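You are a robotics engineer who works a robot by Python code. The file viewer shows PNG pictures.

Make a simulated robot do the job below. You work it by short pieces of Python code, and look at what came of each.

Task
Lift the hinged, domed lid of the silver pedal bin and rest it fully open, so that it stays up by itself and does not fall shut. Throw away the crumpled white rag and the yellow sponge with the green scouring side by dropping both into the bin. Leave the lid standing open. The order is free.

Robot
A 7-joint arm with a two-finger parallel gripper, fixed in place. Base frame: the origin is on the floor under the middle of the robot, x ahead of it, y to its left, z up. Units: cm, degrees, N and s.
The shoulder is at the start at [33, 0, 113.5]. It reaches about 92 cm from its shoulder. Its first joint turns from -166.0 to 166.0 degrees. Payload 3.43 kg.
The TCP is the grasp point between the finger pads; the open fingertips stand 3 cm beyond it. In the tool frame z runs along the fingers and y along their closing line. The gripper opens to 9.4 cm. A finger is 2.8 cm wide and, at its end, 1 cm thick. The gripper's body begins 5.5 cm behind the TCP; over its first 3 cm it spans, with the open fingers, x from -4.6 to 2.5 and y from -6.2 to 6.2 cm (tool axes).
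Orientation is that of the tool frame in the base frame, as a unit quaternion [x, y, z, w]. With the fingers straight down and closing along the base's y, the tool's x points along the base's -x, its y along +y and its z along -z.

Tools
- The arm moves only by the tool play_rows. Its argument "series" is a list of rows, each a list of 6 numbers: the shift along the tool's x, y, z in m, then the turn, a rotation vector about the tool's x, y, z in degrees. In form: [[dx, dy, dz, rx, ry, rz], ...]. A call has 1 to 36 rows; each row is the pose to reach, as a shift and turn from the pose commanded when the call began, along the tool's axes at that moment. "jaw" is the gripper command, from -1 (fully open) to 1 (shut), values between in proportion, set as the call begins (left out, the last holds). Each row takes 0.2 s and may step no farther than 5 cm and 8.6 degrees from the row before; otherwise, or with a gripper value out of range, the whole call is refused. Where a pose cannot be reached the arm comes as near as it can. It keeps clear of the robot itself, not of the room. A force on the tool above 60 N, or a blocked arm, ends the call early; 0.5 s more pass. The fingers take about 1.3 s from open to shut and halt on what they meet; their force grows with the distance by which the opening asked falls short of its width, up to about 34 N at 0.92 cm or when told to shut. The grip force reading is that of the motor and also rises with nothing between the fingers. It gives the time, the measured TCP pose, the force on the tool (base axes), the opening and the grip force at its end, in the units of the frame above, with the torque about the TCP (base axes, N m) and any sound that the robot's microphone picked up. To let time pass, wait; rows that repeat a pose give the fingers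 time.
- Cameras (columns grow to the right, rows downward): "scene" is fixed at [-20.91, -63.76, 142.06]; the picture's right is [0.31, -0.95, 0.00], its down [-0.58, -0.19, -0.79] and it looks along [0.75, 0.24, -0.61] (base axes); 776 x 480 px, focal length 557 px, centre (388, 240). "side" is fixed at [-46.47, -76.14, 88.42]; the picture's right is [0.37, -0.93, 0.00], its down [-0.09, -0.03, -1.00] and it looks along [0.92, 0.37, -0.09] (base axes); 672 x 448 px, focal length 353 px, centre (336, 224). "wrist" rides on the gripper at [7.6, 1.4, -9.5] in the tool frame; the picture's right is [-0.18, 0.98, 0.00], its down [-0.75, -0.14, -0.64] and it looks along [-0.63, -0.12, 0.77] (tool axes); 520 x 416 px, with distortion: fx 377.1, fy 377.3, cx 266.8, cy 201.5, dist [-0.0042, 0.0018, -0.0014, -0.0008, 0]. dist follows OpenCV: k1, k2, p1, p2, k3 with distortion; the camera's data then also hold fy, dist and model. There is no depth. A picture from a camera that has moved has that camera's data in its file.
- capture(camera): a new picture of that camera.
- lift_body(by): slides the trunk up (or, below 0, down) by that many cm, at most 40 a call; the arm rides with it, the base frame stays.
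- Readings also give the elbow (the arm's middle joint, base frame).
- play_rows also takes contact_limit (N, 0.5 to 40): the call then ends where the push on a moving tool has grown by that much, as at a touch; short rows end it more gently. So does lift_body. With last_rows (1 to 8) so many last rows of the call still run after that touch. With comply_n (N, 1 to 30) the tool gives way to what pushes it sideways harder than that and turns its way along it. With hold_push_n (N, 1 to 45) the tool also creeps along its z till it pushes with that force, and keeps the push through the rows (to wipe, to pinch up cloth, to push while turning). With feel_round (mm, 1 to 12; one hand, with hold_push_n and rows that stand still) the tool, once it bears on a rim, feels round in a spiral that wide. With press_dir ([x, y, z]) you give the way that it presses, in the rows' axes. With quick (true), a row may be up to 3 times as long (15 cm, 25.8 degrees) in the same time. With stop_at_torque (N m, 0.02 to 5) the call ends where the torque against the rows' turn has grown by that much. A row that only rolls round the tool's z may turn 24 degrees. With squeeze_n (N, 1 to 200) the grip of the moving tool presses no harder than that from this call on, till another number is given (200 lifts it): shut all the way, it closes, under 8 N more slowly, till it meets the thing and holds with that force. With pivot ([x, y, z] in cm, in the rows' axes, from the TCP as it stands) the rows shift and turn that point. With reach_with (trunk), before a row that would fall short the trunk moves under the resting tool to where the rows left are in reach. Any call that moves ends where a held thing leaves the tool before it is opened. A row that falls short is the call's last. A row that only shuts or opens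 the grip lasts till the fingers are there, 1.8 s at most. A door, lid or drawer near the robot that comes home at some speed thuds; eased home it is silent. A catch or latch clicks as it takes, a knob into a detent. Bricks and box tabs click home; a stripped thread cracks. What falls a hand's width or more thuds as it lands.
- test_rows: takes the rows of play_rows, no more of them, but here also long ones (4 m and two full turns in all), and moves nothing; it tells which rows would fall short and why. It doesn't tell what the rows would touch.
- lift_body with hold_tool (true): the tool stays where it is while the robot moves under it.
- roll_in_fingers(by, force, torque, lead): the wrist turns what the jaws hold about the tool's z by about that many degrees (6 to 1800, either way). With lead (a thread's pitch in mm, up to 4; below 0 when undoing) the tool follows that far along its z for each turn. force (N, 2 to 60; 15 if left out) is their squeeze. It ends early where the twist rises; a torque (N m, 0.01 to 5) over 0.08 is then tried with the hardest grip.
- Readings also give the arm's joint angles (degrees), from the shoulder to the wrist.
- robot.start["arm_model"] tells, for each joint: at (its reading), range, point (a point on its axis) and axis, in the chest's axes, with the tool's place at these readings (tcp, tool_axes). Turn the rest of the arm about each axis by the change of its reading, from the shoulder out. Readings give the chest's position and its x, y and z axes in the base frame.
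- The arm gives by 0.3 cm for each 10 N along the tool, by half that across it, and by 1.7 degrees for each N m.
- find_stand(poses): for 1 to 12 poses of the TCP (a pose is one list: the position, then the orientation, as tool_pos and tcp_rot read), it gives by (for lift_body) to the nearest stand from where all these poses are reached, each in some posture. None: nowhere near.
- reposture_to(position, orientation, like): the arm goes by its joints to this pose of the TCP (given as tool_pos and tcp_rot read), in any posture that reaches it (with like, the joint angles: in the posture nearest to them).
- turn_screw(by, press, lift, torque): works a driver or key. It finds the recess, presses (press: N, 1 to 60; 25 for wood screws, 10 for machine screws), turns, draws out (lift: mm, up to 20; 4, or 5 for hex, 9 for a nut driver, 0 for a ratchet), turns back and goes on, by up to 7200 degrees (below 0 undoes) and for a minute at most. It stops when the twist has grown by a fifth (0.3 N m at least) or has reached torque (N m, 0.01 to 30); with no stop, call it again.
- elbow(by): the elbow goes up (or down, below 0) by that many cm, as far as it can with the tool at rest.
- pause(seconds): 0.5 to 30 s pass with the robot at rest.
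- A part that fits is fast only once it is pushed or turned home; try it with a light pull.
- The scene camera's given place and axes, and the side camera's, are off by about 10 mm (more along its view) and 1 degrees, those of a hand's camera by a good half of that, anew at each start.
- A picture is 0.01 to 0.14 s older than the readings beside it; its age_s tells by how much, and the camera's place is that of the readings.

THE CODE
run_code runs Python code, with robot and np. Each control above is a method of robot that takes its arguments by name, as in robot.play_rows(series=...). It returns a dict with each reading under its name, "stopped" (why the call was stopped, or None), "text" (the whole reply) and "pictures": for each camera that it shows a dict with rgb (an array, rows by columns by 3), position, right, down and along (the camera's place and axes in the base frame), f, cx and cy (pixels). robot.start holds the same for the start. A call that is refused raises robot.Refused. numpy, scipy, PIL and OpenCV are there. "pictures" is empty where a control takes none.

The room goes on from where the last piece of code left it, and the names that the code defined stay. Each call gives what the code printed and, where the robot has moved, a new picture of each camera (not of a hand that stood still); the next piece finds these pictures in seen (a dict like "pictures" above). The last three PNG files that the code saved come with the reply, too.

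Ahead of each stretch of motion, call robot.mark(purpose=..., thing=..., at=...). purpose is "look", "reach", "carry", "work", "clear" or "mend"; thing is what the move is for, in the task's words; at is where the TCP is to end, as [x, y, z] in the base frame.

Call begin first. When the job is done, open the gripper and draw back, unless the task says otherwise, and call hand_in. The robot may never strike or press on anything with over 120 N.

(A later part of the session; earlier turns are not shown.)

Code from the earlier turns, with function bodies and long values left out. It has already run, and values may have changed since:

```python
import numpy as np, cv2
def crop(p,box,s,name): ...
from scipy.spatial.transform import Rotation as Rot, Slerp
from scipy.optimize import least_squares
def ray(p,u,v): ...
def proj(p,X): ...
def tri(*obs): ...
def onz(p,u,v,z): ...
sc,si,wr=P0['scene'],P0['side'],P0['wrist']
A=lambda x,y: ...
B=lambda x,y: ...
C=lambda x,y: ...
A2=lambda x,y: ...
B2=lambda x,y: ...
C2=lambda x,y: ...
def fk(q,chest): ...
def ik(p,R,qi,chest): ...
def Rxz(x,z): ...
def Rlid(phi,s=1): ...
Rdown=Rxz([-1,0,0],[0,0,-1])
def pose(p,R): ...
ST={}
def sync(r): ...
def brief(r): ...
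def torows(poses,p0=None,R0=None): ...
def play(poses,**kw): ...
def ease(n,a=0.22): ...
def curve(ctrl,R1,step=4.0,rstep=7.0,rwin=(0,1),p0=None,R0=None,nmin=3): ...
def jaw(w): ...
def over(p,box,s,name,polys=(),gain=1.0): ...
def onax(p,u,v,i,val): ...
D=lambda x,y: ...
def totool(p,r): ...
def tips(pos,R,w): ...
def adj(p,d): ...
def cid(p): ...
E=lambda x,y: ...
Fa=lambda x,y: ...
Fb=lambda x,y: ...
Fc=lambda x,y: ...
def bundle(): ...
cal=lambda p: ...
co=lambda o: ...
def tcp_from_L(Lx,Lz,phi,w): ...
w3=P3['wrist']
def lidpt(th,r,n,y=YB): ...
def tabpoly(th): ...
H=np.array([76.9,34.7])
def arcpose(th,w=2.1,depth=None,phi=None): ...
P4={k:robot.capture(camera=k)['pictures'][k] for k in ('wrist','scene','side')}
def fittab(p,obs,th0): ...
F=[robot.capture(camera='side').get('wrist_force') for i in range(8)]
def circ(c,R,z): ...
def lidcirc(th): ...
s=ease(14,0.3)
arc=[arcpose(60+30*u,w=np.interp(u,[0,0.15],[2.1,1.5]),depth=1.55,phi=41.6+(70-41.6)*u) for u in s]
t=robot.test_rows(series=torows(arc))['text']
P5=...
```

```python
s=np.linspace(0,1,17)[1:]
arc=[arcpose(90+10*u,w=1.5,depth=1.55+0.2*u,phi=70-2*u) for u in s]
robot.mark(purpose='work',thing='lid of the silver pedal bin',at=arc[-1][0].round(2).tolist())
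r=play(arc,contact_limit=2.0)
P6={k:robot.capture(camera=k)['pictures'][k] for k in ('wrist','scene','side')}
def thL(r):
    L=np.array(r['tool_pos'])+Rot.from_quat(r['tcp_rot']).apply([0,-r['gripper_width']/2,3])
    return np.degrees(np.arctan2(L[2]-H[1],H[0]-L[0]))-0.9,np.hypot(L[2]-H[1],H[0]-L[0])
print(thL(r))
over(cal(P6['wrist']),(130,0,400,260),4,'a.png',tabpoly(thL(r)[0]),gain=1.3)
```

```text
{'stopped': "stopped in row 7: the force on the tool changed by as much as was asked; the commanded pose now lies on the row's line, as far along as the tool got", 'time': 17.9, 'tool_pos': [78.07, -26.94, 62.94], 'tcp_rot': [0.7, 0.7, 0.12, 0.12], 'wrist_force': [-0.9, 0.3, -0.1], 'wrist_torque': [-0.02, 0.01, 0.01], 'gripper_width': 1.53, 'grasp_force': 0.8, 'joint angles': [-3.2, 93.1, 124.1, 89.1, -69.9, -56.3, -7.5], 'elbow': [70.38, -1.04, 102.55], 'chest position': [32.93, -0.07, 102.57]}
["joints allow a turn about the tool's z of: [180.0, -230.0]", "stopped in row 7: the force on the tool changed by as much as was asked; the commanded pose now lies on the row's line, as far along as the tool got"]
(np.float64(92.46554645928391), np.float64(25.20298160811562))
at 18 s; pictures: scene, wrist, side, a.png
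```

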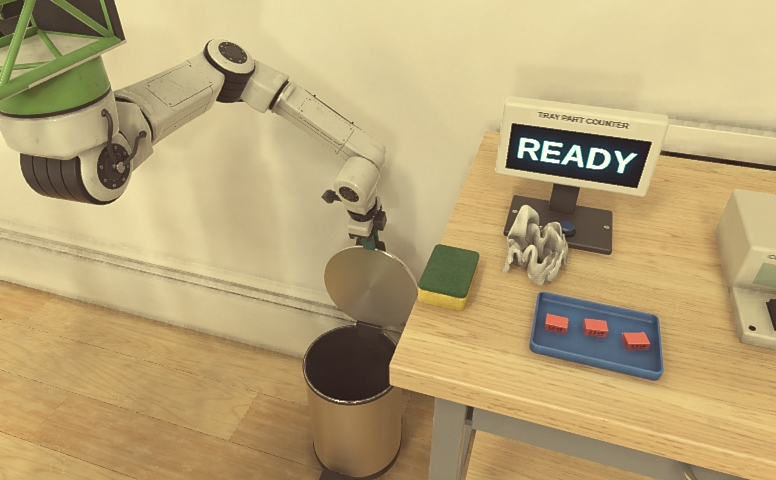

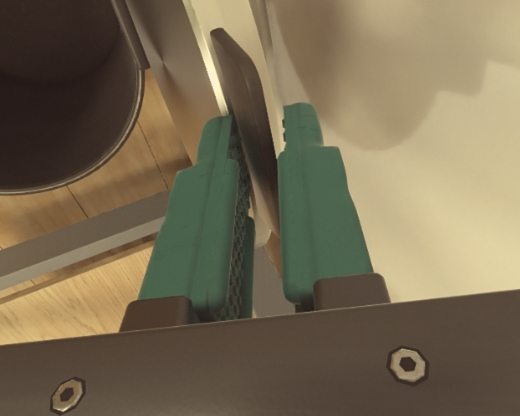

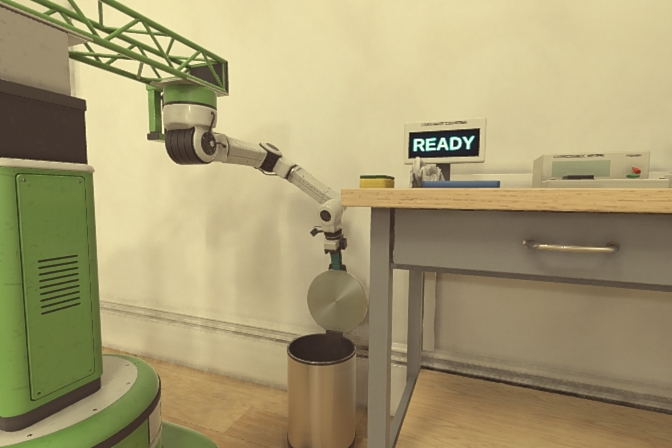

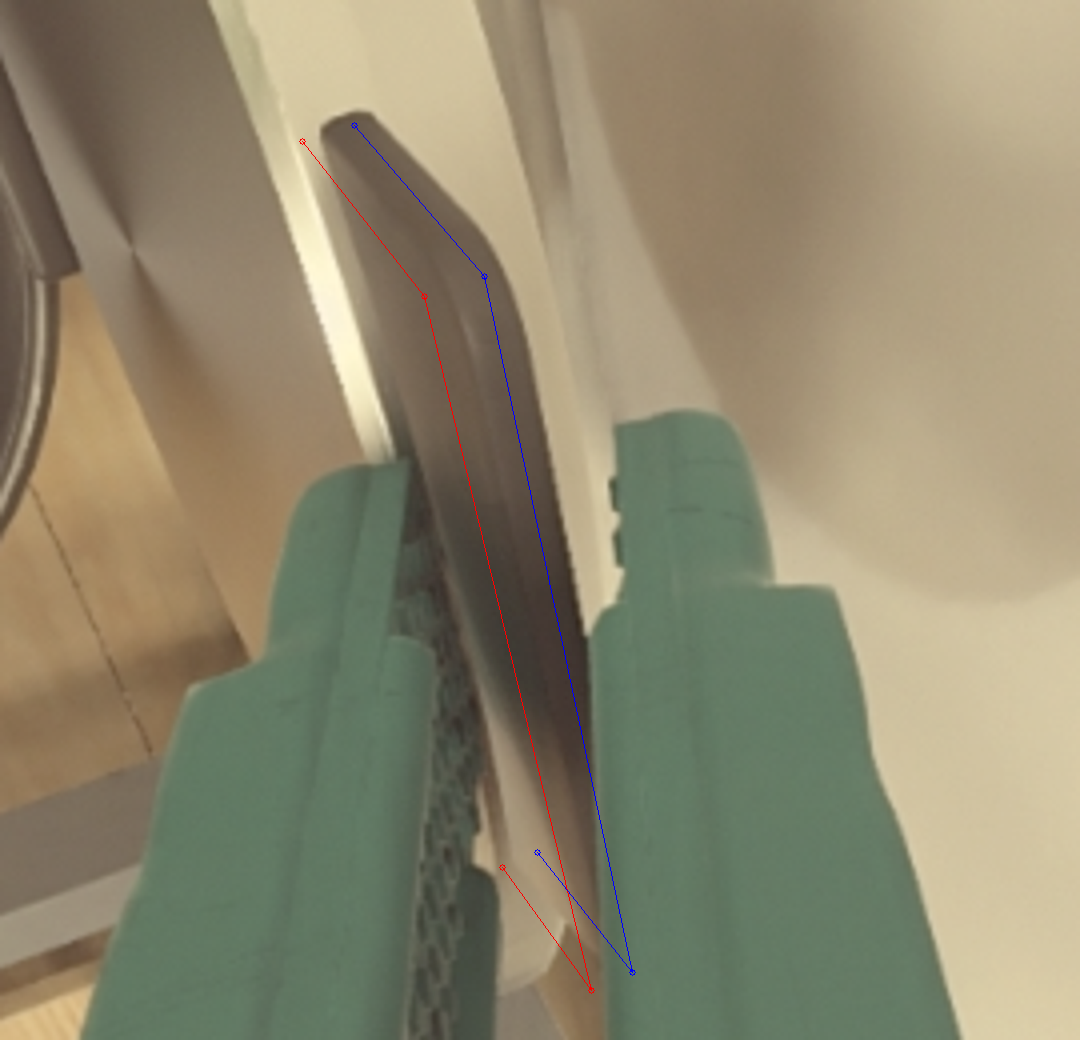

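```python
r=robot.pause(seconds=0.8);brief(r)
def avg(cam,n=8):
    ps=[robot.capture(camera=cam)['pictures'][cam] for i in range(n)]
    q=dict(ps[-1]);q['rgb']=np.mean([p['rgb'] for p in ps],axis=0).round().astype(np.uint8);return q
P6={k:avg(k) for k in ('wrist','scene','side')}
def shift(a,b,box):
    g=lambda p:cv2.cvtColor(p['rgb'],cv2.COLOR_RGB2GRAY).astype(np.float32)[box[1]:box[3],box[0]:box[2]]
    M=np.eye(2,3,dtype=np.float32)
    c,M=cv2.findTransformECC(g(a),g(b),M,cv2.MOTION_TRANSLATION,(3,100,1e-6),None,3);return M[:,2].round(2),round(c,3)
for nm,P in (('4',P4),('5',P5)):
    print(nm,'rim',shift(P['scene'],P6['scene'],(298,350,385,412)),'foot',shift(P['scene'],P6['scene'],(305,440,405,480)))
print('foot0',shift(sc,P6['scene'],(305,440,405,480)))
im=np.hstack([P['scene']['rgb'][215:480,290:430] for P in (P5,P6)]);crop(im,(0,0,280,265),4,'a.png')
crop(P6['wrist'],(130,0,400,260),4,'b.png')
```

```text
{'stopped': None, 'time': 18.7, 'tool_pos': [78.08, -26.94, 62.94], 'tcp_rot': [0.7, 0.7, 0.12, 0.12], 'wrist_force': [-1.1, 0.3, 1.0], 'wrist_torque': [0.0, 0.0, -0.01], 'gripper_width': 1.53, 'grasp_force': 0.2, 'joint angles': [-3.2, 93.1, 124.1, 89.1, -69.9, -56.3, -7.5], 'elbow': [70.38, -1.04, 102.55], 'chest position': [32.93, -0.07, 102.57]}
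['mean force: [-0.91, 0.06, 0.8]']
4 rim (array([-0.06, -0.04], dtype=float32), 0.998) foot (array([-0.05, -0.01], dtype=float32), 0.998)
5 rim (array([-0.06, -0.04], dtype=float32), 0.999) foot (array([-0.05, -0.05], dtype=float32), 0.999)
foot0 (array([-0.09, -0.04], dtype=float32), 0.995)
at 19 s; pictures: scene, wrist, side, a.png, b.png
```

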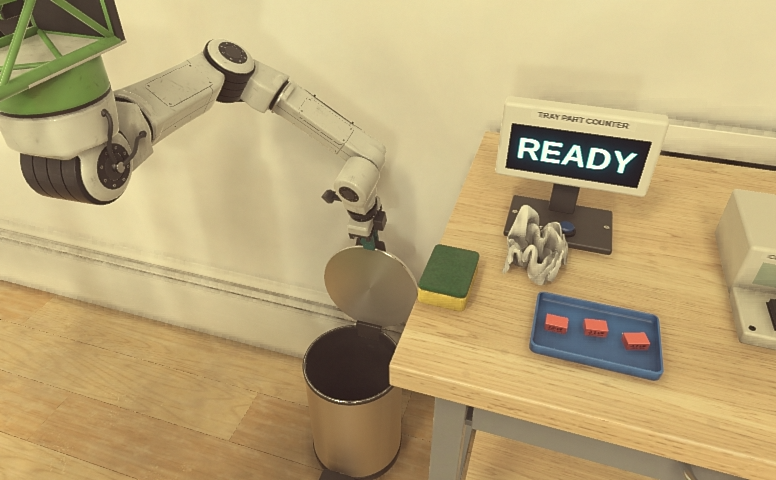

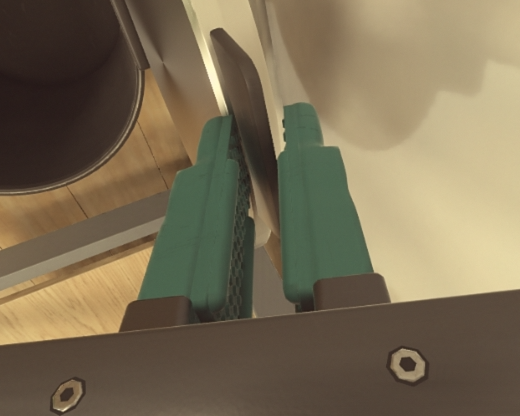

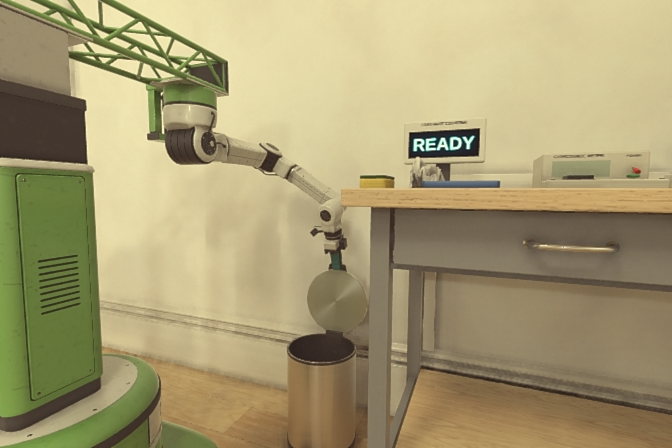

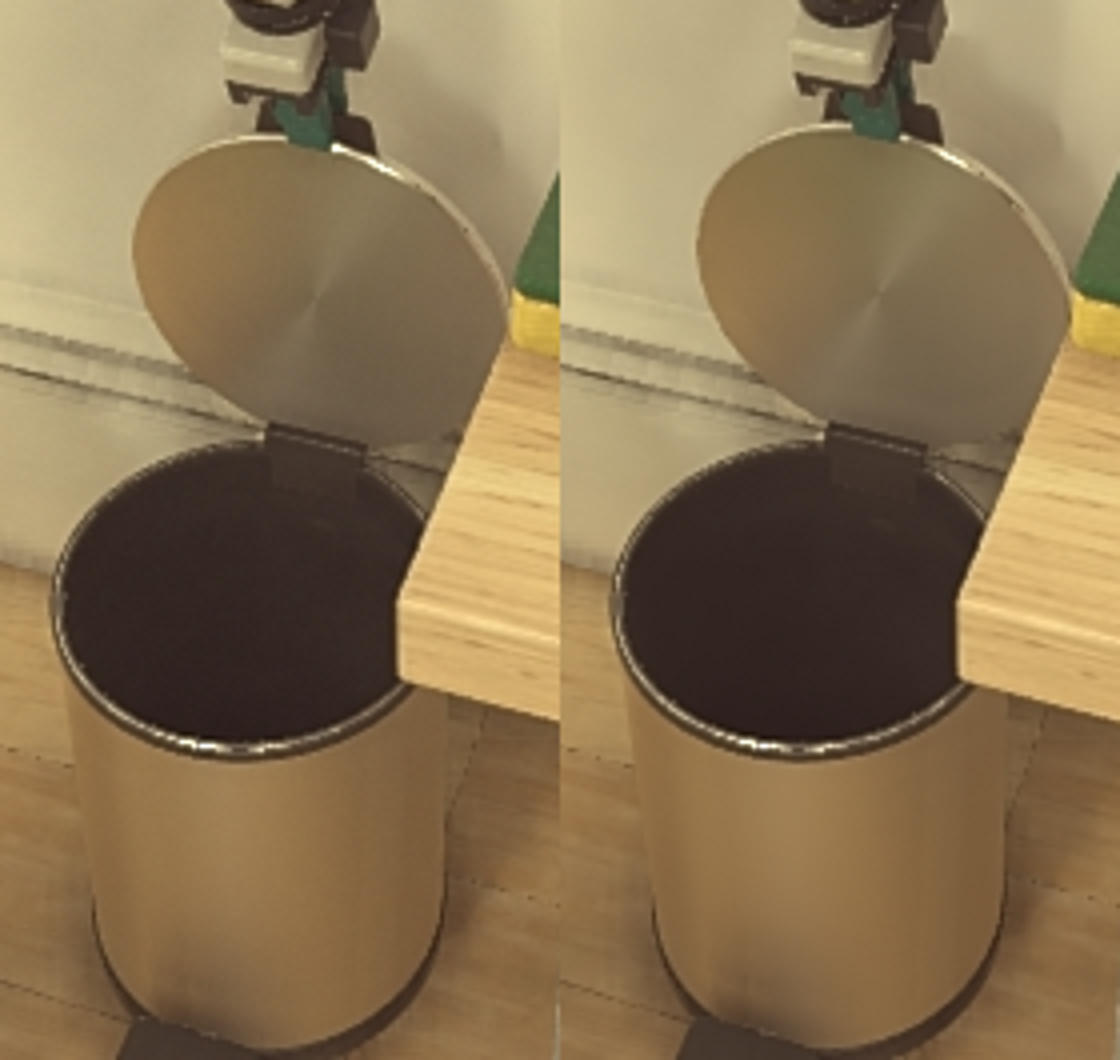

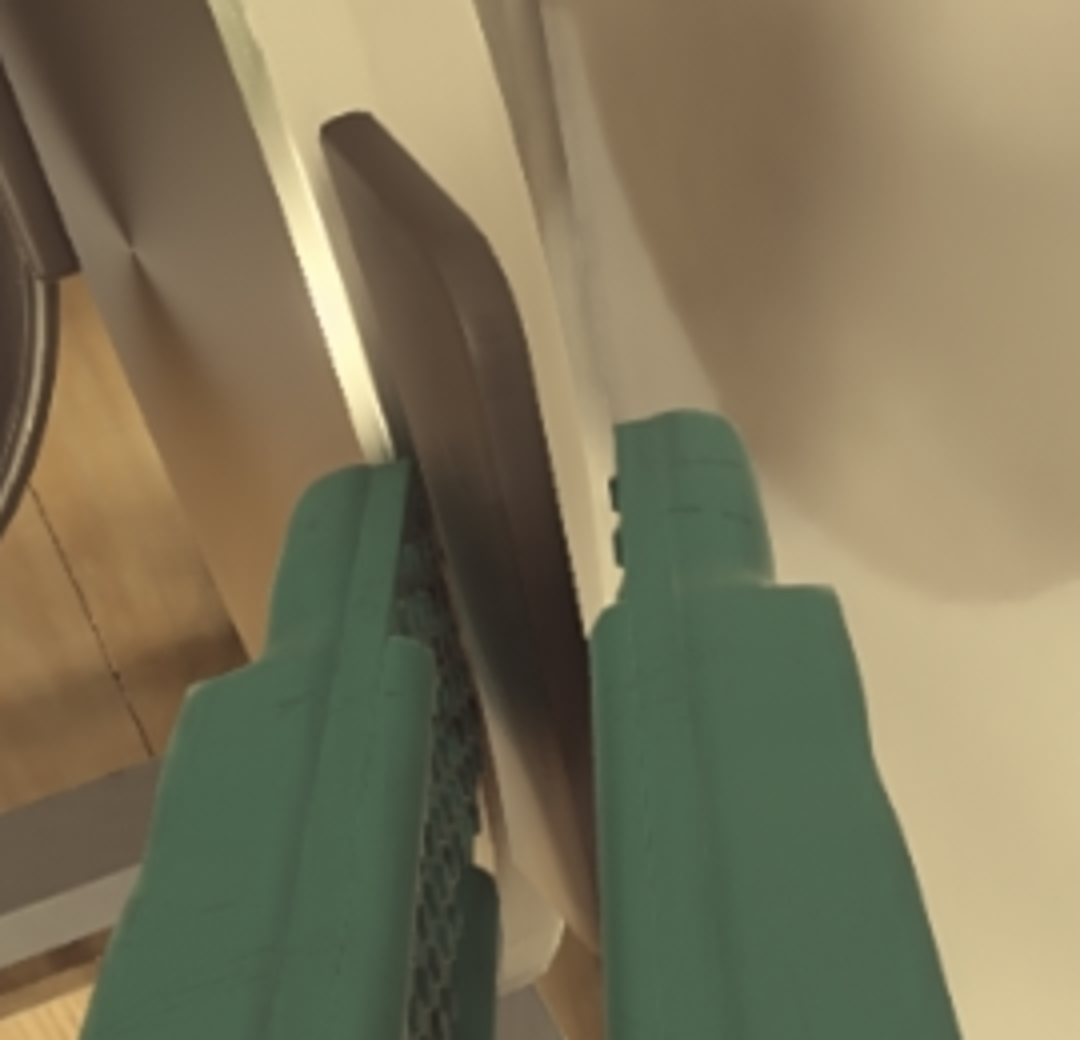

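```python
s=np.array([.25,.5,.75,1,1,1,1])
arc=[arcpose(92.5+1.7*u,w=1.5,depth=1.8-0.3*u,phi=69.5) for u in s]
robot.mark(purpose='work',thing='lid of the silver pedal bin',at=arc[-1][0].round(2).tolist())
r=play(arc,contact_limit=4.0);print(thL(r))
P7={k:avg(k,4) for k in ('wrist','scene','side')}
print('rim',shift(P6['scene'],P7['scene'],(298,350,385,412)),'foot',shift(P6['scene'],P7['scene'],(305,440,405,480)),'lid',shift(P6['scene'],P7['scene'],(315,240,352,280)))
over(cal(P7['wrist']),(130,0,400,260),4,'a.png',tabpoly(thL(r)[0]),gain=1.3)
```

```text
{'stopped': "stopped in row 3: the force on the tool changed by as much as was asked; the commanded pose now lies on the row's line, as far along as the tool got", 'time': 19.8, 'tool_pos': [78.03, -27.06, 62.95], 'tcp_rot': [0.7, 0.69, 0.13, 0.12], 'wrist_force': [-1.1, 0.4, 0.0], 'wrist_torque': [0.02, 0.01, -0.06], 'gripper_width': 1.54, 'grasp_force': 0.4, 'joint angles': [-3.1, 93.1, 124.0, 89.3, -69.4, -56.6, -7.7], 'elbow': [70.19, -1.0, 102.67], 'chest position': [32.93, -0.07, 102.57]}
["joints allow a turn about the tool's z of: [180.0, -230.0]", "stopped in row 3: the force on the tool changed by as much as was asked; the commanded pose now lies on the row's line, as far along as the tool got"]
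(np.float64(92.42285981220323), np.float64(25.212944094834175))
rim (array([-0.13, -0.1 ], dtype=float32), 0.996) foot (array([-0.16, -0.05], dtype=float32), 0.99) lid (array([ 0.24, -0.15], dtype=float32), 0.972)
at 20 s; pictures: scene, wrist, side, a.png
```

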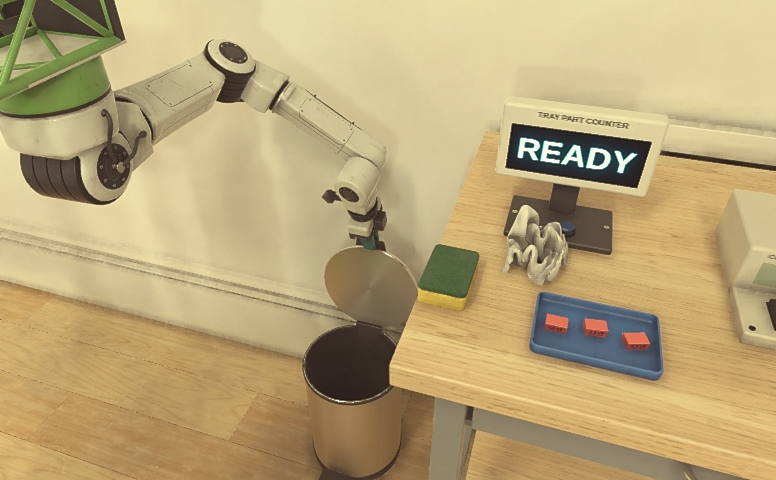

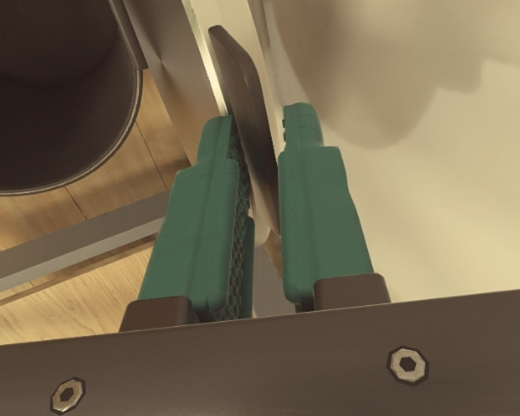

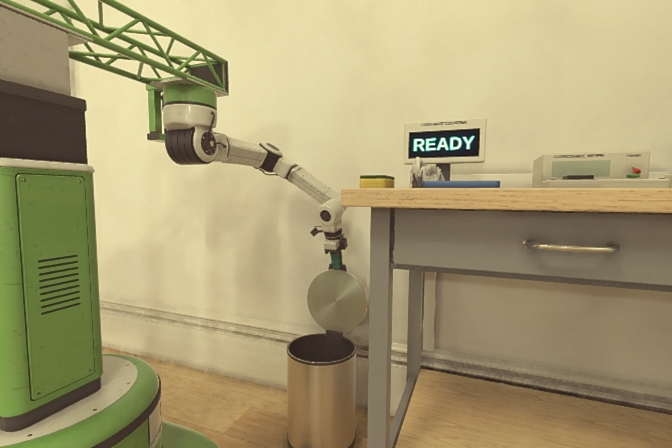

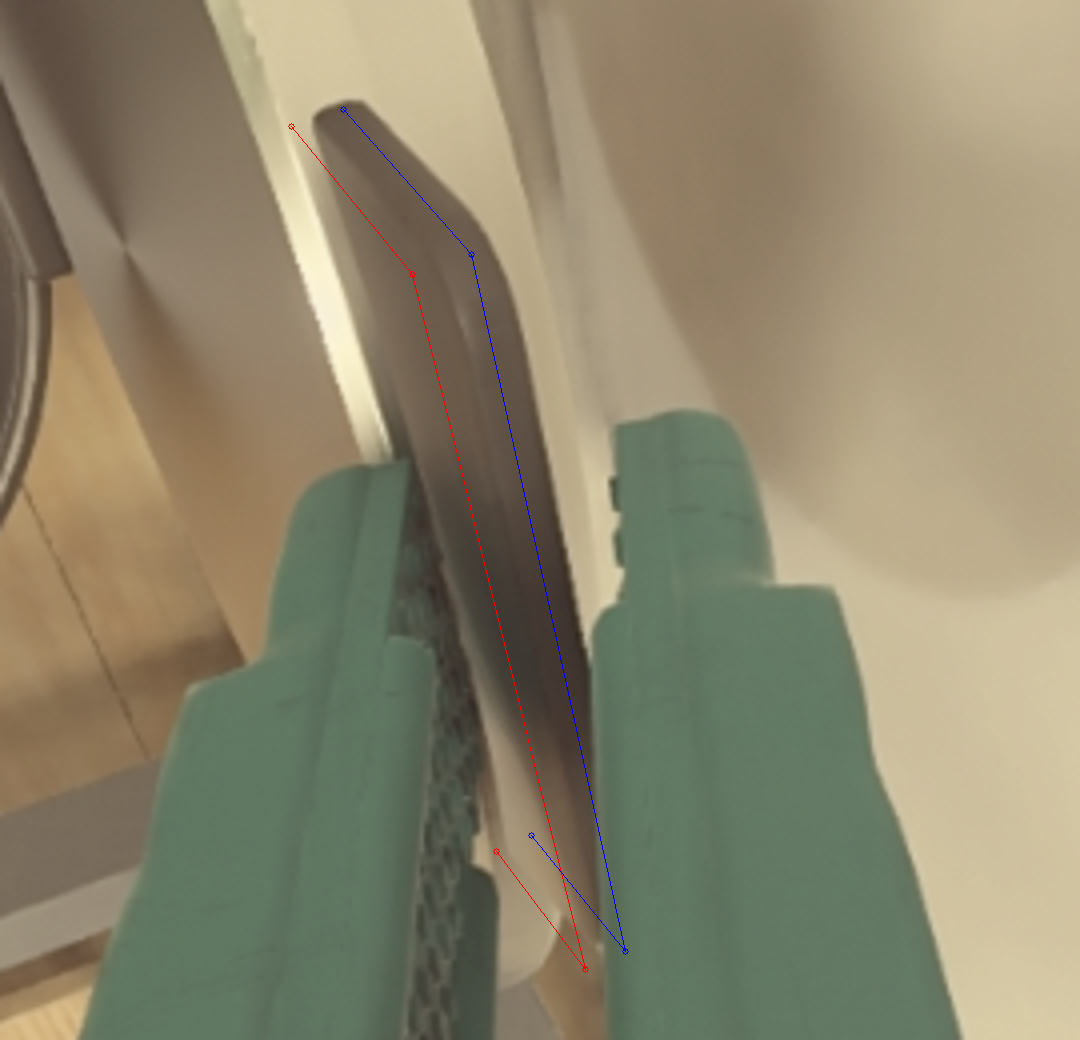

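```python
p=ST['p']+ST['R'].apply([0,0,-0.8])
robot.mark(purpose='clear',thing='lid of the silver pedal bin',at=p.round(2).tolist())
p0=ST['p'].copy();R=ST['R']
r=play([(p0+(p-p0)*u,R) for u in (0,0,0.1,0.4,0.8,1)],jaw=jaw(7.0))
P8={k:avg(k,4) for k in ('wrist','scene','side')}
print('lid',shift(P7['scene'],P8['scene'],(315,250,345,290)))
over(cal(P8['wrist']),(130,0,400,260),4,'a.png',tabpoly(92.8),gain=1.3)
```

```text
{'stopped': None, 'time': 22.1, 'tool_pos': [77.93, -27.18, 63.98], 'tcp_rot': [0.7, 0.69, 0.13, 0.13], 'wrist_force': [0.3, -0.2, 1.1], 'wrist_torque': [0.01, 0.0, 0.02], 'gripper_width': 7.0, 'grasp_force': 0.1, 'joint angles': [-3.6, 93.9, 123.4, 90.8, -69.0, -57.1, -8.6], 'elbow': [70.25, -0.6, 103.22], 'chest position': [32.93, -0.07, 102.57]}
["joints allow a turn about the tool's z of: [180.0, -230.0]"]
lid (array([-0., -0.], dtype=float32), 1.0)
at 22 s; pictures: scene, wrist, side, a.png
```

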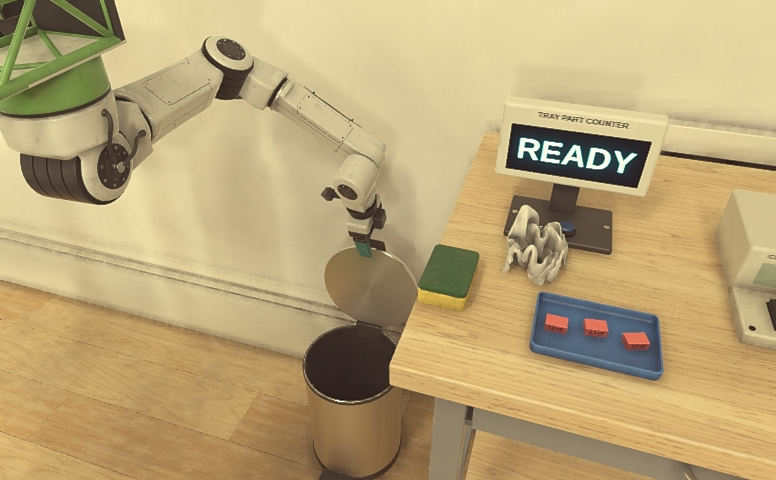

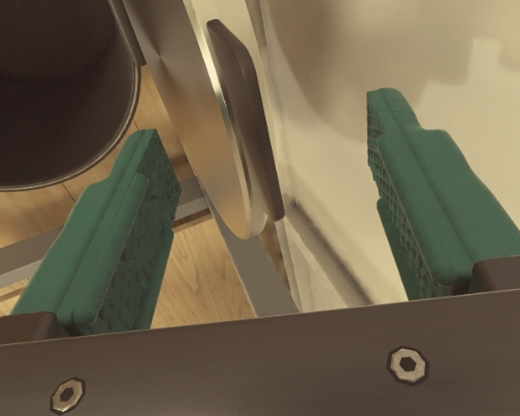

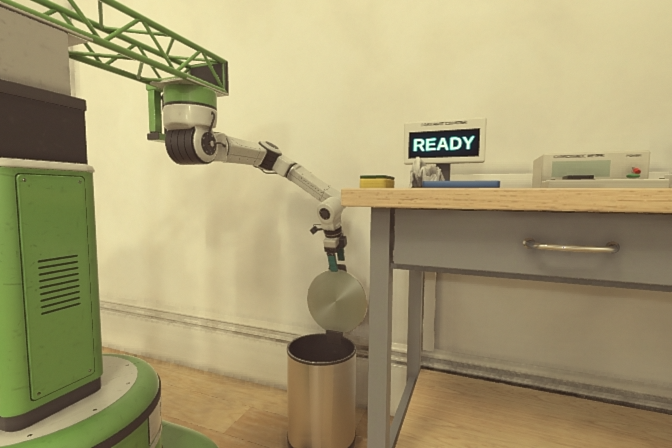

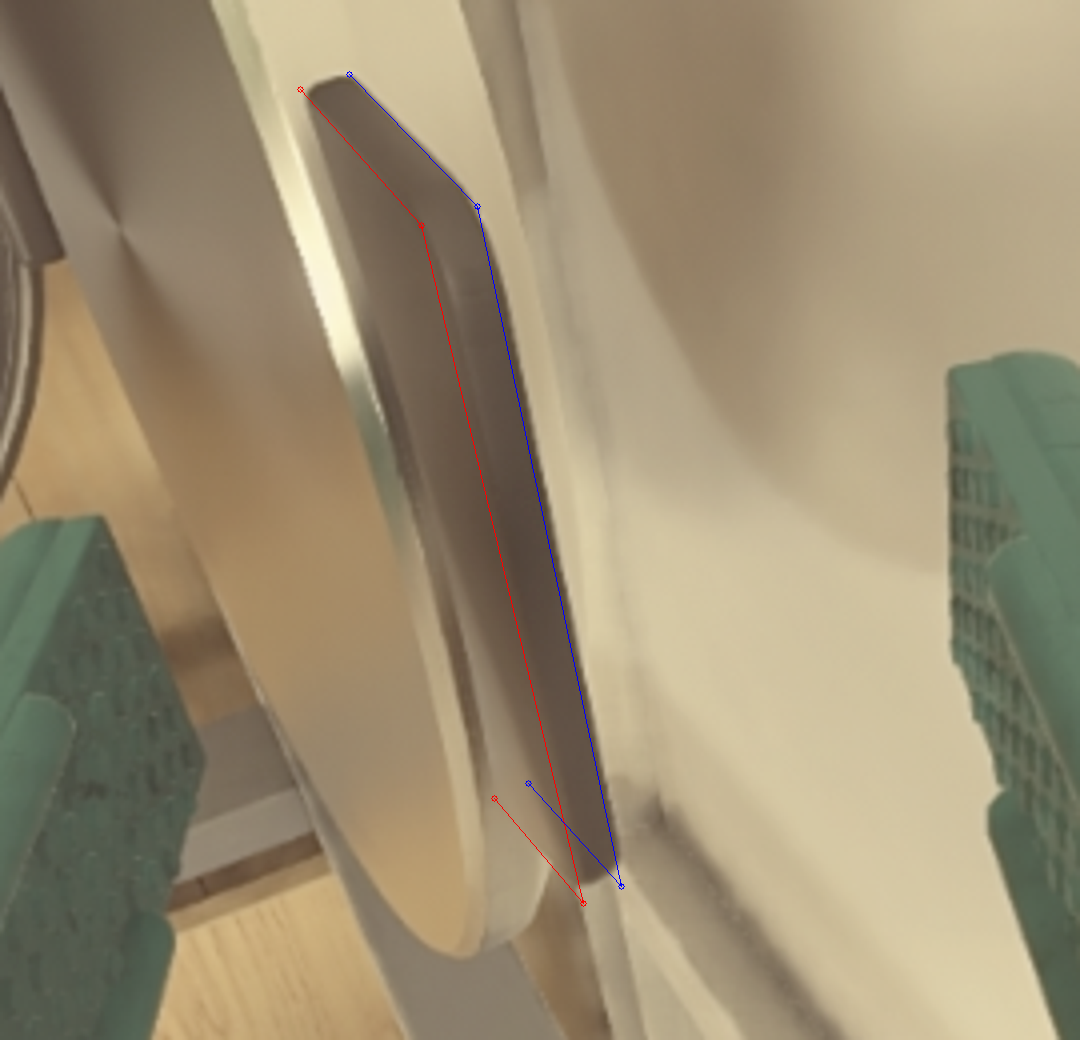

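```python
sync(r)
for z in (92.6,93.0):
    print(z,[onz(*co(A2(*q)),z) for q in [(262,468),(314,292),(146,259),(78,428)]])
    print(z,[onz(*co(C2(*q)),z) for q in [(215,38),(420,470),(673,430),(230,100),(385,420),(545,10),(670,370)]])
SP=np.array([37.6,-53.7,93.5])
p0=ST['p']
path=curve([p0+ST['R'].apply([0,0,-14]),[60,-28,92],[44,-34,102],[38,-48,101.5],SP+[0,0,6]],Rdown,step=4.2,rwin=(0.08,0.85))
print(len(path),[p.round(1).tolist() for p,_ in path])
print(robot.test_rows(series=torows(path+[(SP,Rdown)]))['text'])
q=np.array(r['joint angles']);ch=np.array(r['chest position'])
for p,R in path[::2]+[(SP,Rdown)]:
    q,e=ik(p,R,q,ch);print(q.round(),round(e,2),fk(q,ch)[2][3].round())
```

```text
92.6 [array([ 33.14, -56.72,  92.6 ]), array([ 42.64, -56.65,  92.6 ]), array([ 42.66, -50.52,  92.6 ]), array([ 33.17, -50.57,  92.6 ])]
92.6 [array([ 33.05, -56.74,  92.6 ]), array([ 42.27, -57.  ,  92.6 ]), array([ 42.37, -50.91,  92.6 ]), array([ 34.13, -57.05,  92.6 ]), array([ 40.97, -57.22,  92.6 ]), array([ 33.73, -50.32,  92.6 ]), array([ 41.  , -50.48,  92.6 ])]
93.0 [array([ 32.71, -56.77,  93.  ]), array([ 42.13, -56.7 ,  93.  ]), array([ 42.16, -50.62,  93.  ]), array([ 32.74, -50.67,  93.  ])]
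93.0 [array([ 32.99, -56.52,  93.  ]), array([ 42.1 , -56.78,  93.  ]), array([ 42.2 , -50.77,  93.  ]), array([ 34.06, -56.83,  93.  ]), array([ 40.81, -56.99,  93.  ]), array([ 33.66, -50.18,  93.  ]), array([ 40.84, -50.34,  93.  ])]
22 [[77.7, -27.2, 64.7], [77.1, -27.2, 66.1], [76.1, -27.2, 68.4], [74.7, -27.2, 71.3], [72.8, -27.3, 74.7], [70.7, -27.4, 78.1], [68.4, -27.6, 81.4], [65.9, -27.9, 84.4], [63.2, -28.3, 87.4], [60.4, -28.8, 90.1], [57.4, -29.5, 92.7], [54.3, -30.5, 95.0], [51.2, -31.9, 97.1], [48.2, -33.8, 98.9], [45.4, -36.3, 100.1], [42.9, -39.3, 100.9], [40.9, -42.8, 101.2], [39.3, -46.3, 101.1], [38.3, -49.3, 100.7], [37.9, -51.6, 100.2], [37.7, -53.0, 99.7], [37.6, -53.7, 99.5]]
every row is in reach
[ -4.  95. 123.  92. -70. -58.  -9.] 0.0 [ 70.  -1. 104.]
[ -5.  99. 121.  97. -72. -60. -11.] 0.0 [ 70.  -0. 107.]
[ -6. 105. 115. 104. -79. -66. -21.] 0.0 [ 69.   1. 111.]
[ -7. 111. 109. 109. -89. -72. -35.] 0.0 [ 68.   1. 115.]
[  -7.  117.  102.  113. -100.  -76.  -50.] 0.0 [ 66.   0. 119.]
[  -5.  123.   97.  115. -110.  -78.  -65.] 0.0 [ 64.  -1. 123.]
[   0.  124.   90.  114. -117.  -83.  -84.] 0.0 [ 64.  -4. 123.]
[  11.  124.   88.  108. -122.  -85. -103.] 0.0 [ 62.  -9. 123.]
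[  23.  124.   92.   98. -123.  -84. -118.] 0.0 [ 60. -16. 123.]
[  36.  121.   98.   85. -122.  -86. -118.] 0.0 [ 57. -22. 122.]
[  42.  119.  101.   77. -121.  -87. -116.] 0.0 [ 55. -25. 120.]
[  43.  114.  104.   80. -117.  -82. -117.] 0.0 [ 55. -26. 117.]
at 22 s; pictures: scene, wrist, side
```

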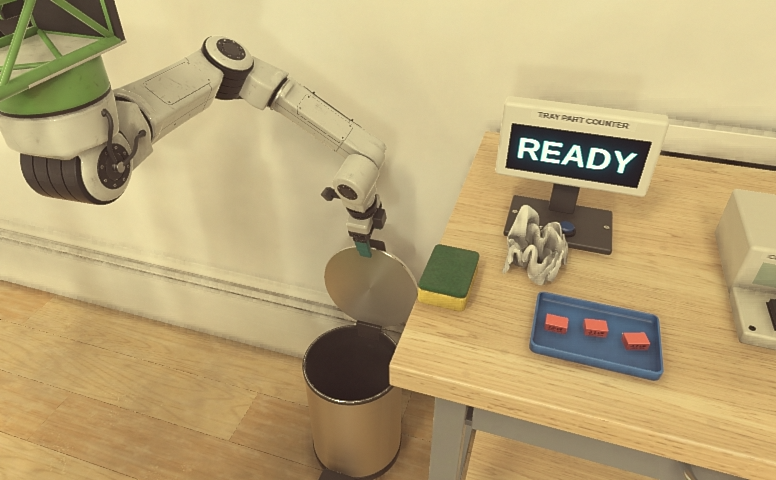

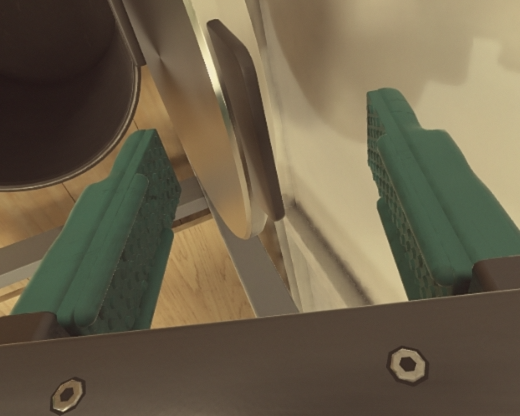

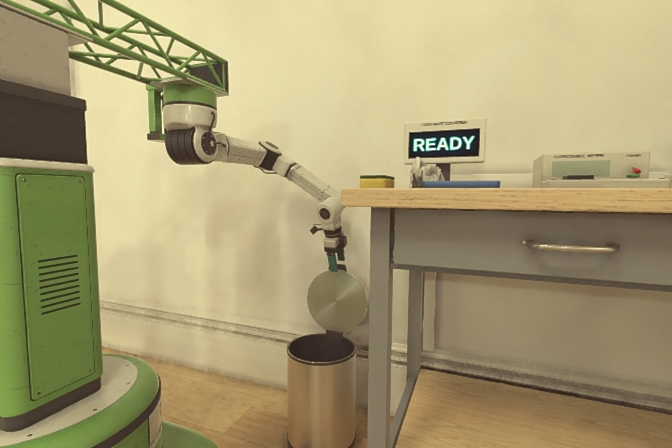

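```python
robot.mark(purpose='reach',thing='yellow sponge with the green scouring side',at=SP.tolist())
r=play(path,jaw=-1)
P9={k:avg(k,3) for k in ('wrist','scene','side')}
def box(c,a,b,z): return [[c[0]+i*a,c[1]+j*b,z] for i,j in ((1,1),(1,-1),(-1,-1),(-1,1),(1,1))]
over(cal(P9['wrist']),(0,0,520,416),2,'a.png',[(box(SP,4.85,3.3,92.85),(255,0,0))]+tips(SP,Rdown,9.4))
print('lid',shift(P8['scene'],P9['scene'],(315,250,345,290)))
```

```text
{'stopped': None, 'time': 26.9, 'tool_pos': [37.6, -53.88, 99.3], 'tcp_rot': [-0.0, 1.0, 0.0, 0.0], 'wrist_force': [-0.6, -0.1, 0.4], 'wrist_torque': [0.0, -0.04, 0.02], 'gripper_width': 9.4, 'grasp_force': 0.1, 'joint angles': [43.4, 110.1, 89.9, 74.0, -109.5, -95.8, -118.7], 'elbow': [55.66, -26.74, 115.37], 'chest position': [32.92, -0.08, 102.54]}
["joints allow a turn about the tool's z of: [290.0, -50.0]"]
lid (array([-0.01, -0.02], dtype=float32), 1.0)
at 27 s; pictures: scene, wrist, side, a.png
```

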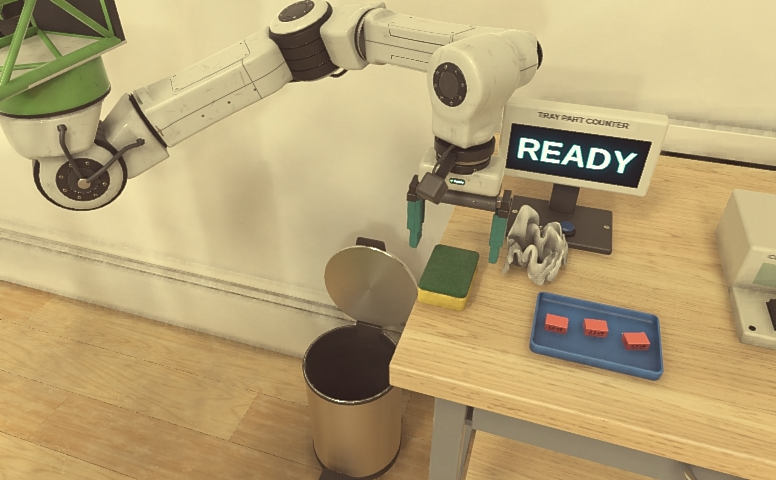

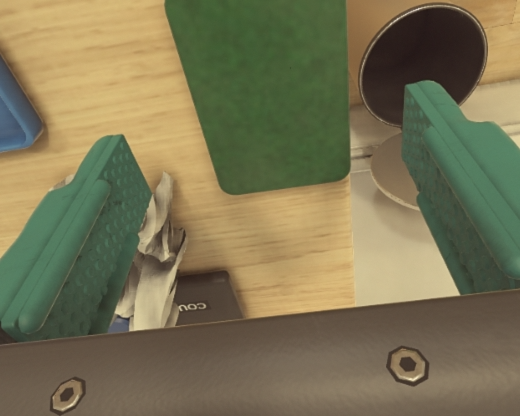

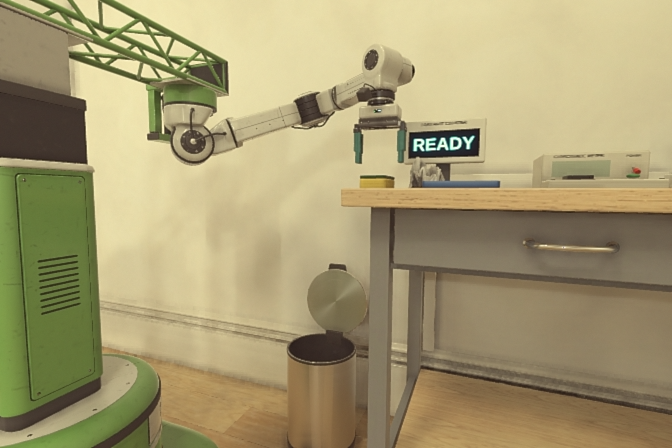

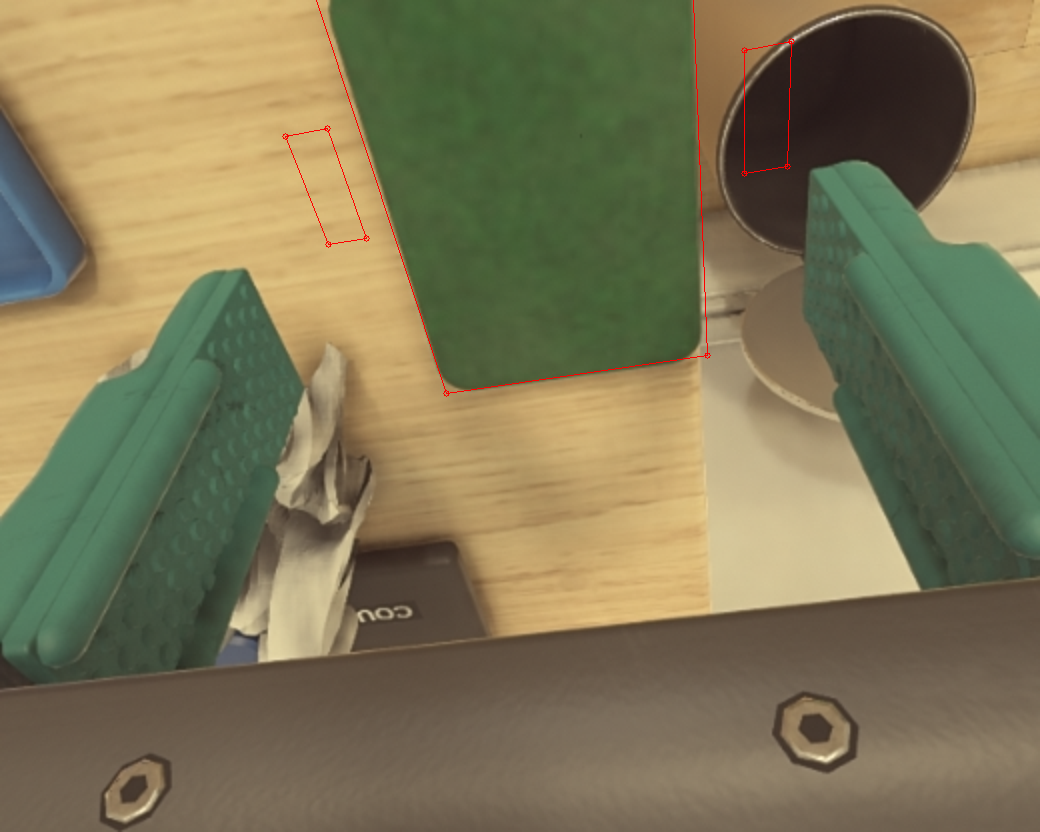

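```python
SP=np.array([37.6,-53.65,93.7])
robot.mark(purpose='reach',thing='yellow sponge with the green scouring side',at=SP.tolist())
r=play(curve([SP],Rdown,step=1.6))
if r['stopped'] is None and abs(r['wrist_force'][2])<4:
    r=play([(SP,Rdown)],jaw=1,squeeze_n=10)
DROP=np.array([63.8,-26.95,39.5])
path=curve([SP+[0,0,6],[39,-46,100.5],[46,-33,96],[59,-27,76],[63.5,-26.95,56],DROP],Rdown,step=4.2)
print(len(path),[p.round(1).tolist() for p,_ in path])
print(robot.test_rows(series=torows(path))['text'])
```

```text
{'stopped': None, 'time': 28.3, 'tool_pos': [37.55, -53.84, 93.51], 'tcp_rot': [-0.0, 1.0, 0.0, 0.0], 'wrist_force': [-0.1, 0.3, 0.3], 'wrist_torque': [0.0, 0.01, 0.02], 'gripper_width': 9.4, 'grasp_force': 0.0, 'joint angles': [42.7, 105.9, 92.9, 78.0, -106.3, -90.7, -120.7], 'elbow': [56.8, -26.99, 112.69], 'chest position': [32.92, -0.08, 102.55]}
["joints allow a turn about the tool's z of: [290.0, -50.0]"]
{'stopped': None, 'time': 32.2, 'tool_pos': [37.6, -53.87, 93.55], 'tcp_rot': [-0.0, 1.0, 0.0, -0.0], 'wrist_force': [0.4, -0.5, -0.2], 'wrist_torque': [0.01, -0.03, 0.02], 'gripper_width': 5.31, 'grasp_force': 6.6, 'joint angles': [42.7, 105.8, 92.8, 77.8, -106.3, -90.9, -120.5], 'elbow': [56.61, -26.89, 112.73], 'chest position': [32.92, -0.08, 102.55]}
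['mean force: [-0.04, -0.08, 0.42]', "joints allow a turn about the tool's z of: [290.0, -50.0]"]
26 [[37.6, -53.6, 94.4], [37.6, -53.5, 95.8], [37.8, -52.7, 97.8], [38.3, -50.5, 99.4], [39.3, -47.1, 99.7], [40.8, -43.4, 99.1], [42.5, -39.9, 98.0], [44.6, -36.9, 96.1], [46.7, -34.4, 93.8], [48.9, -32.5, 90.9], [51.1, -31.1, 87.8], [53.1, -30.0, 84.4], [55.0, -29.1, 81.0], [56.7, -28.4, 77.3], [58.2, -27.9, 73.6], [59.6, -27.5, 69.8], [60.7, -27.3, 65.9], [61.6, -27.1, 61.9], [62.3, -27.0, 57.9], [62.9, -27.0, 53.9], [63.3, -27.0, 49.9], [63.5, -27.0, 46.4], [63.7, -27.0, 43.6], [63.8, -27.0, 41.5], [63.8, -27.0, 40.2], [63.8, -27.0, 39.5]]
every row is in reach
at 32 s; pictures: scene, wrist, side
```

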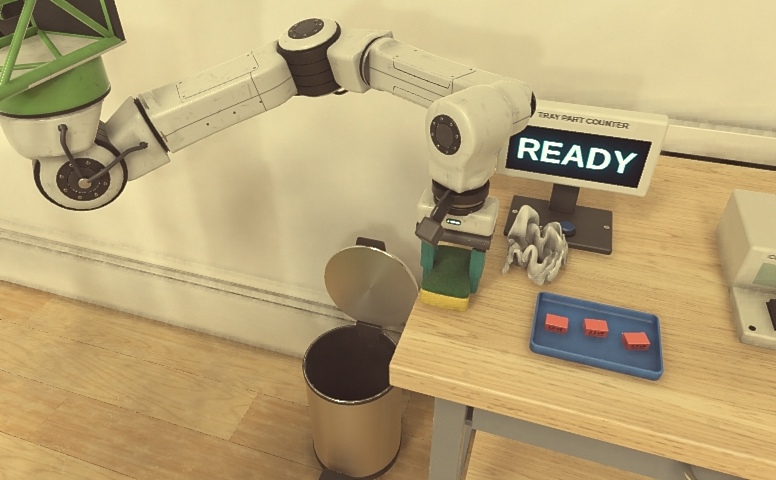

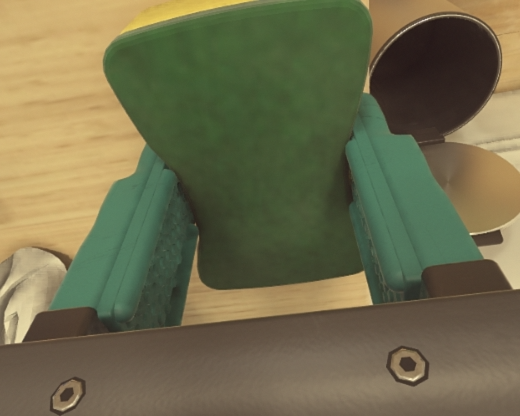

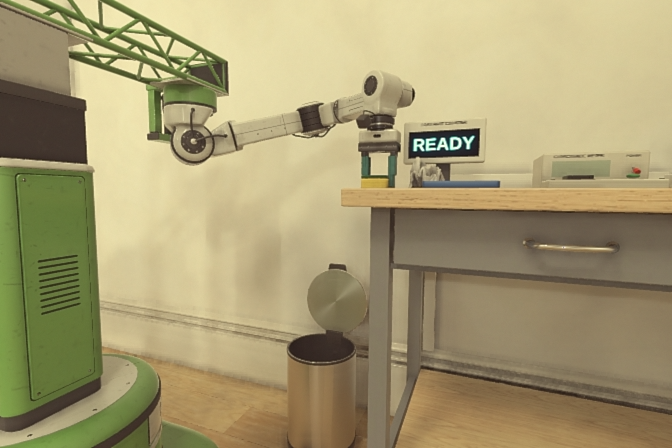

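```python
Rdrop=Rxz([-1,0,0],[np.sin(np.radians(16)),0,-np.cos(np.radians(16))])
DROP=np.array([63.3,-26.95,38.0])
path=curve([SP+[0,0,6],[39,-46,100.5],[45,-33,96],[56,-27,76],[61,-26.95,56],DROP],Rdrop,step=4.2,rwin=(0.2,0.75))
t=robot.test_rows(series=torows(path))['text'];print(len(path),t)
if 'every row' in t:
    robot.mark(purpose='carry',thing='yellow sponge with the green scouring side',at=DROP.tolist())
    r=play(path)
```

```text
26 every row is in reach
{'stopped': None, 'time': 37.7, 'tool_pos': [63.31, -26.88, 37.62], 'tcp_rot': [-0.0, 0.99, 0.0, 0.14], 'wrist_force': [-0.2, -0.8, 0.2], 'wrist_torque': [-0.02, 0.03, -0.02], 'gripper_width': 5.18, 'grasp_force': 6.0, 'joint angles': [3.7, 59.1, 127.4, 73.2, -43.8, -54.0, -109.9], 'elbow': [63.37, -4.99, 81.62], 'chest position': [32.93, -0.07, 102.57]}
["joints allow a turn about the tool's z of: [300.0, -230.0]"]
at 38 s; pictures: scene, wrist, side
```

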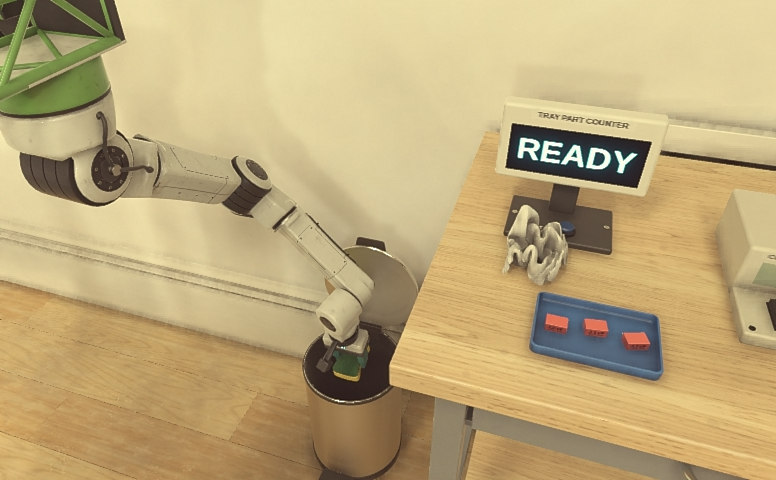

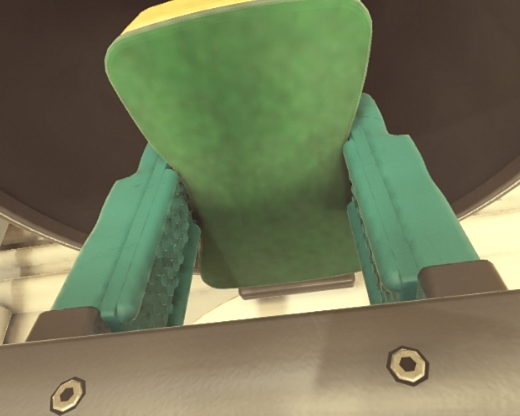

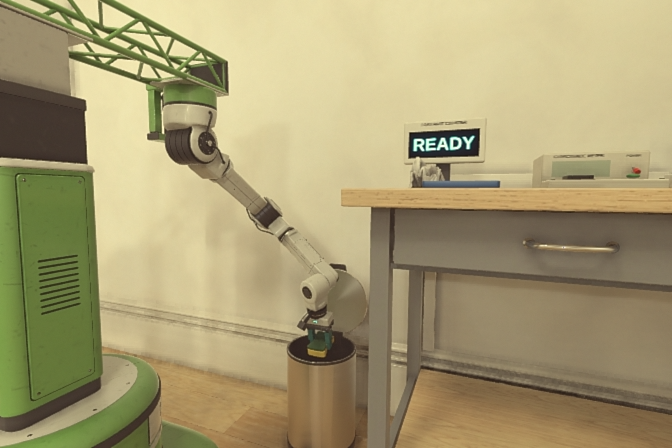

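```python
robot.mark(purpose='clear',thing='yellow sponge with the green scouring side',at=DROP.tolist())
r=play([(DROP,Rdrop)],jaw=-1)
P10={k:avg(k,6) for k in ('wrist','scene','side')}
w9=P9['wrist']
print('tip',tri(co(A2(415,372)),co(C2(316,446)),co((w9,164,172))))
print('fold1',tri(co(A2(527,265)),co(C2(195,535))))
print('front lobe',tri(co(A2(560,415)),co(C2(110,450))))
print('right lobe top',tri(co(A2(622,172)),co(C2(135,825)),co(B2(620,325))))
print('base NL',tri(co(A2(417,207)),co((w9,227,273))))
print('display TL',tri(co((sc,505,102)),co(B2(447,78))),'TR',tri(co((sc,667,121)),co(B2(935,48))),'BL',tri(co((sc,497,173)),co(B2(443,322))),'BR',tri(co((sc,645,196)),co(B2(925,312))))
print('button',onz(*co(A2(670,185)),91.7),'tray',[onz(*co(A2(*q)),91.4) for q in [(555,450),(1035,540),(522,655)]])
for z in (90.3,92,94):
    print(z,[onz(*co(C2(*q)),z)[:2].tolist() for q in [(110,450),(20,520),(0,650),(70,700),(130,825),(355,595),(316,446)]])
print([onz(*co(A2(*q)),90.2)[:2].tolist() for q in [(415,372),(560,418),(610,405),(665,335)]])
crop(P10['scene'],(485,185,595,300),9,'a.png')
crop(P10['side'],(395,145,465,195),14,'b.png')
```

```text
{'stopped': None, 'time': 38.9, 'tool_pos': [63.35, -26.81, 37.87], 'tcp_rot': [-0.0, 0.99, 0.0, 0.14], 'wrist_force': [0.4, -0.3, -0.1], 'wrist_torque': [0.01, -0.01, 0.02], 'gripper_width': 9.4, 'grasp_force': 0.1, 'joint angles': [3.6, 59.2, 127.3, 73.4, -43.8, -54.1, -109.9], 'elbow': [63.37, -4.99, 81.62], 'chest position': [32.93, -0.07, 102.57]}
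['mean force: [-0.03, -0.11, -0.07]', "joints allow a turn about the tool's z of: [300.0, -230.0]", 'heard: thud']
tip (array([ 42.21, -60.58,  90.21]), [0.03, 0.04, 0.05])
fold1 (array([ 43.02, -63.03,  94.14]), [1.06, 1.06])
front lobe (array([ 41.48, -65.67,  90.17]), [0.06, 0.06])
right lobe top (array([ 48.01, -65.92,  96.51]), [0.36, 0.17, 0.27])
base NL (array([ 51.22, -59.18,  90.69]), [0.17, 0.17])
display TL (array([ 56.68, -56.26, 109.32]), [0.01, 0.01]) TR (array([ 57.24, -77.89, 109.28]), [0.04, 0.04]) BL (array([ 56.6 , -56.43,  97.7 ]), [0.09, 0.09]) BR (array([ 56.82, -78.05,  97.62]), [0.09, 0.09])
button [ 54.5  -68.34  91.7 ] tray [array([ 38.28, -65.67,  91.4 ]), array([ 38.69, -80.64,  91.4 ]), array([ 28.77, -65.64,  91.4 ])]
90.3 [[41.39, -65.51], [42.74, -68.88], [46.22, -71.87], [48.07, -71.01], [52.55, -72.01], [46.33, -61.6], [42.2, -60.49]]
92 [[40.75, -64.2], [42.03, -67.4], [45.34, -70.25], [47.1, -69.43], [51.36, -70.38], [45.45, -60.49], [41.52, -59.43]]
94 [[40.0, -62.67], [41.21, -65.67], [44.31, -68.34], [45.96, -67.57], [49.95, -68.46], [44.41, -59.18], [40.72, -58.19]]
[[42.27, -60.57], [41.37, -65.73], [42.6, -67.32], [47.11, -68.9]]
at 40 s; pictures: scene, wrist, side, a.png, b.png
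```

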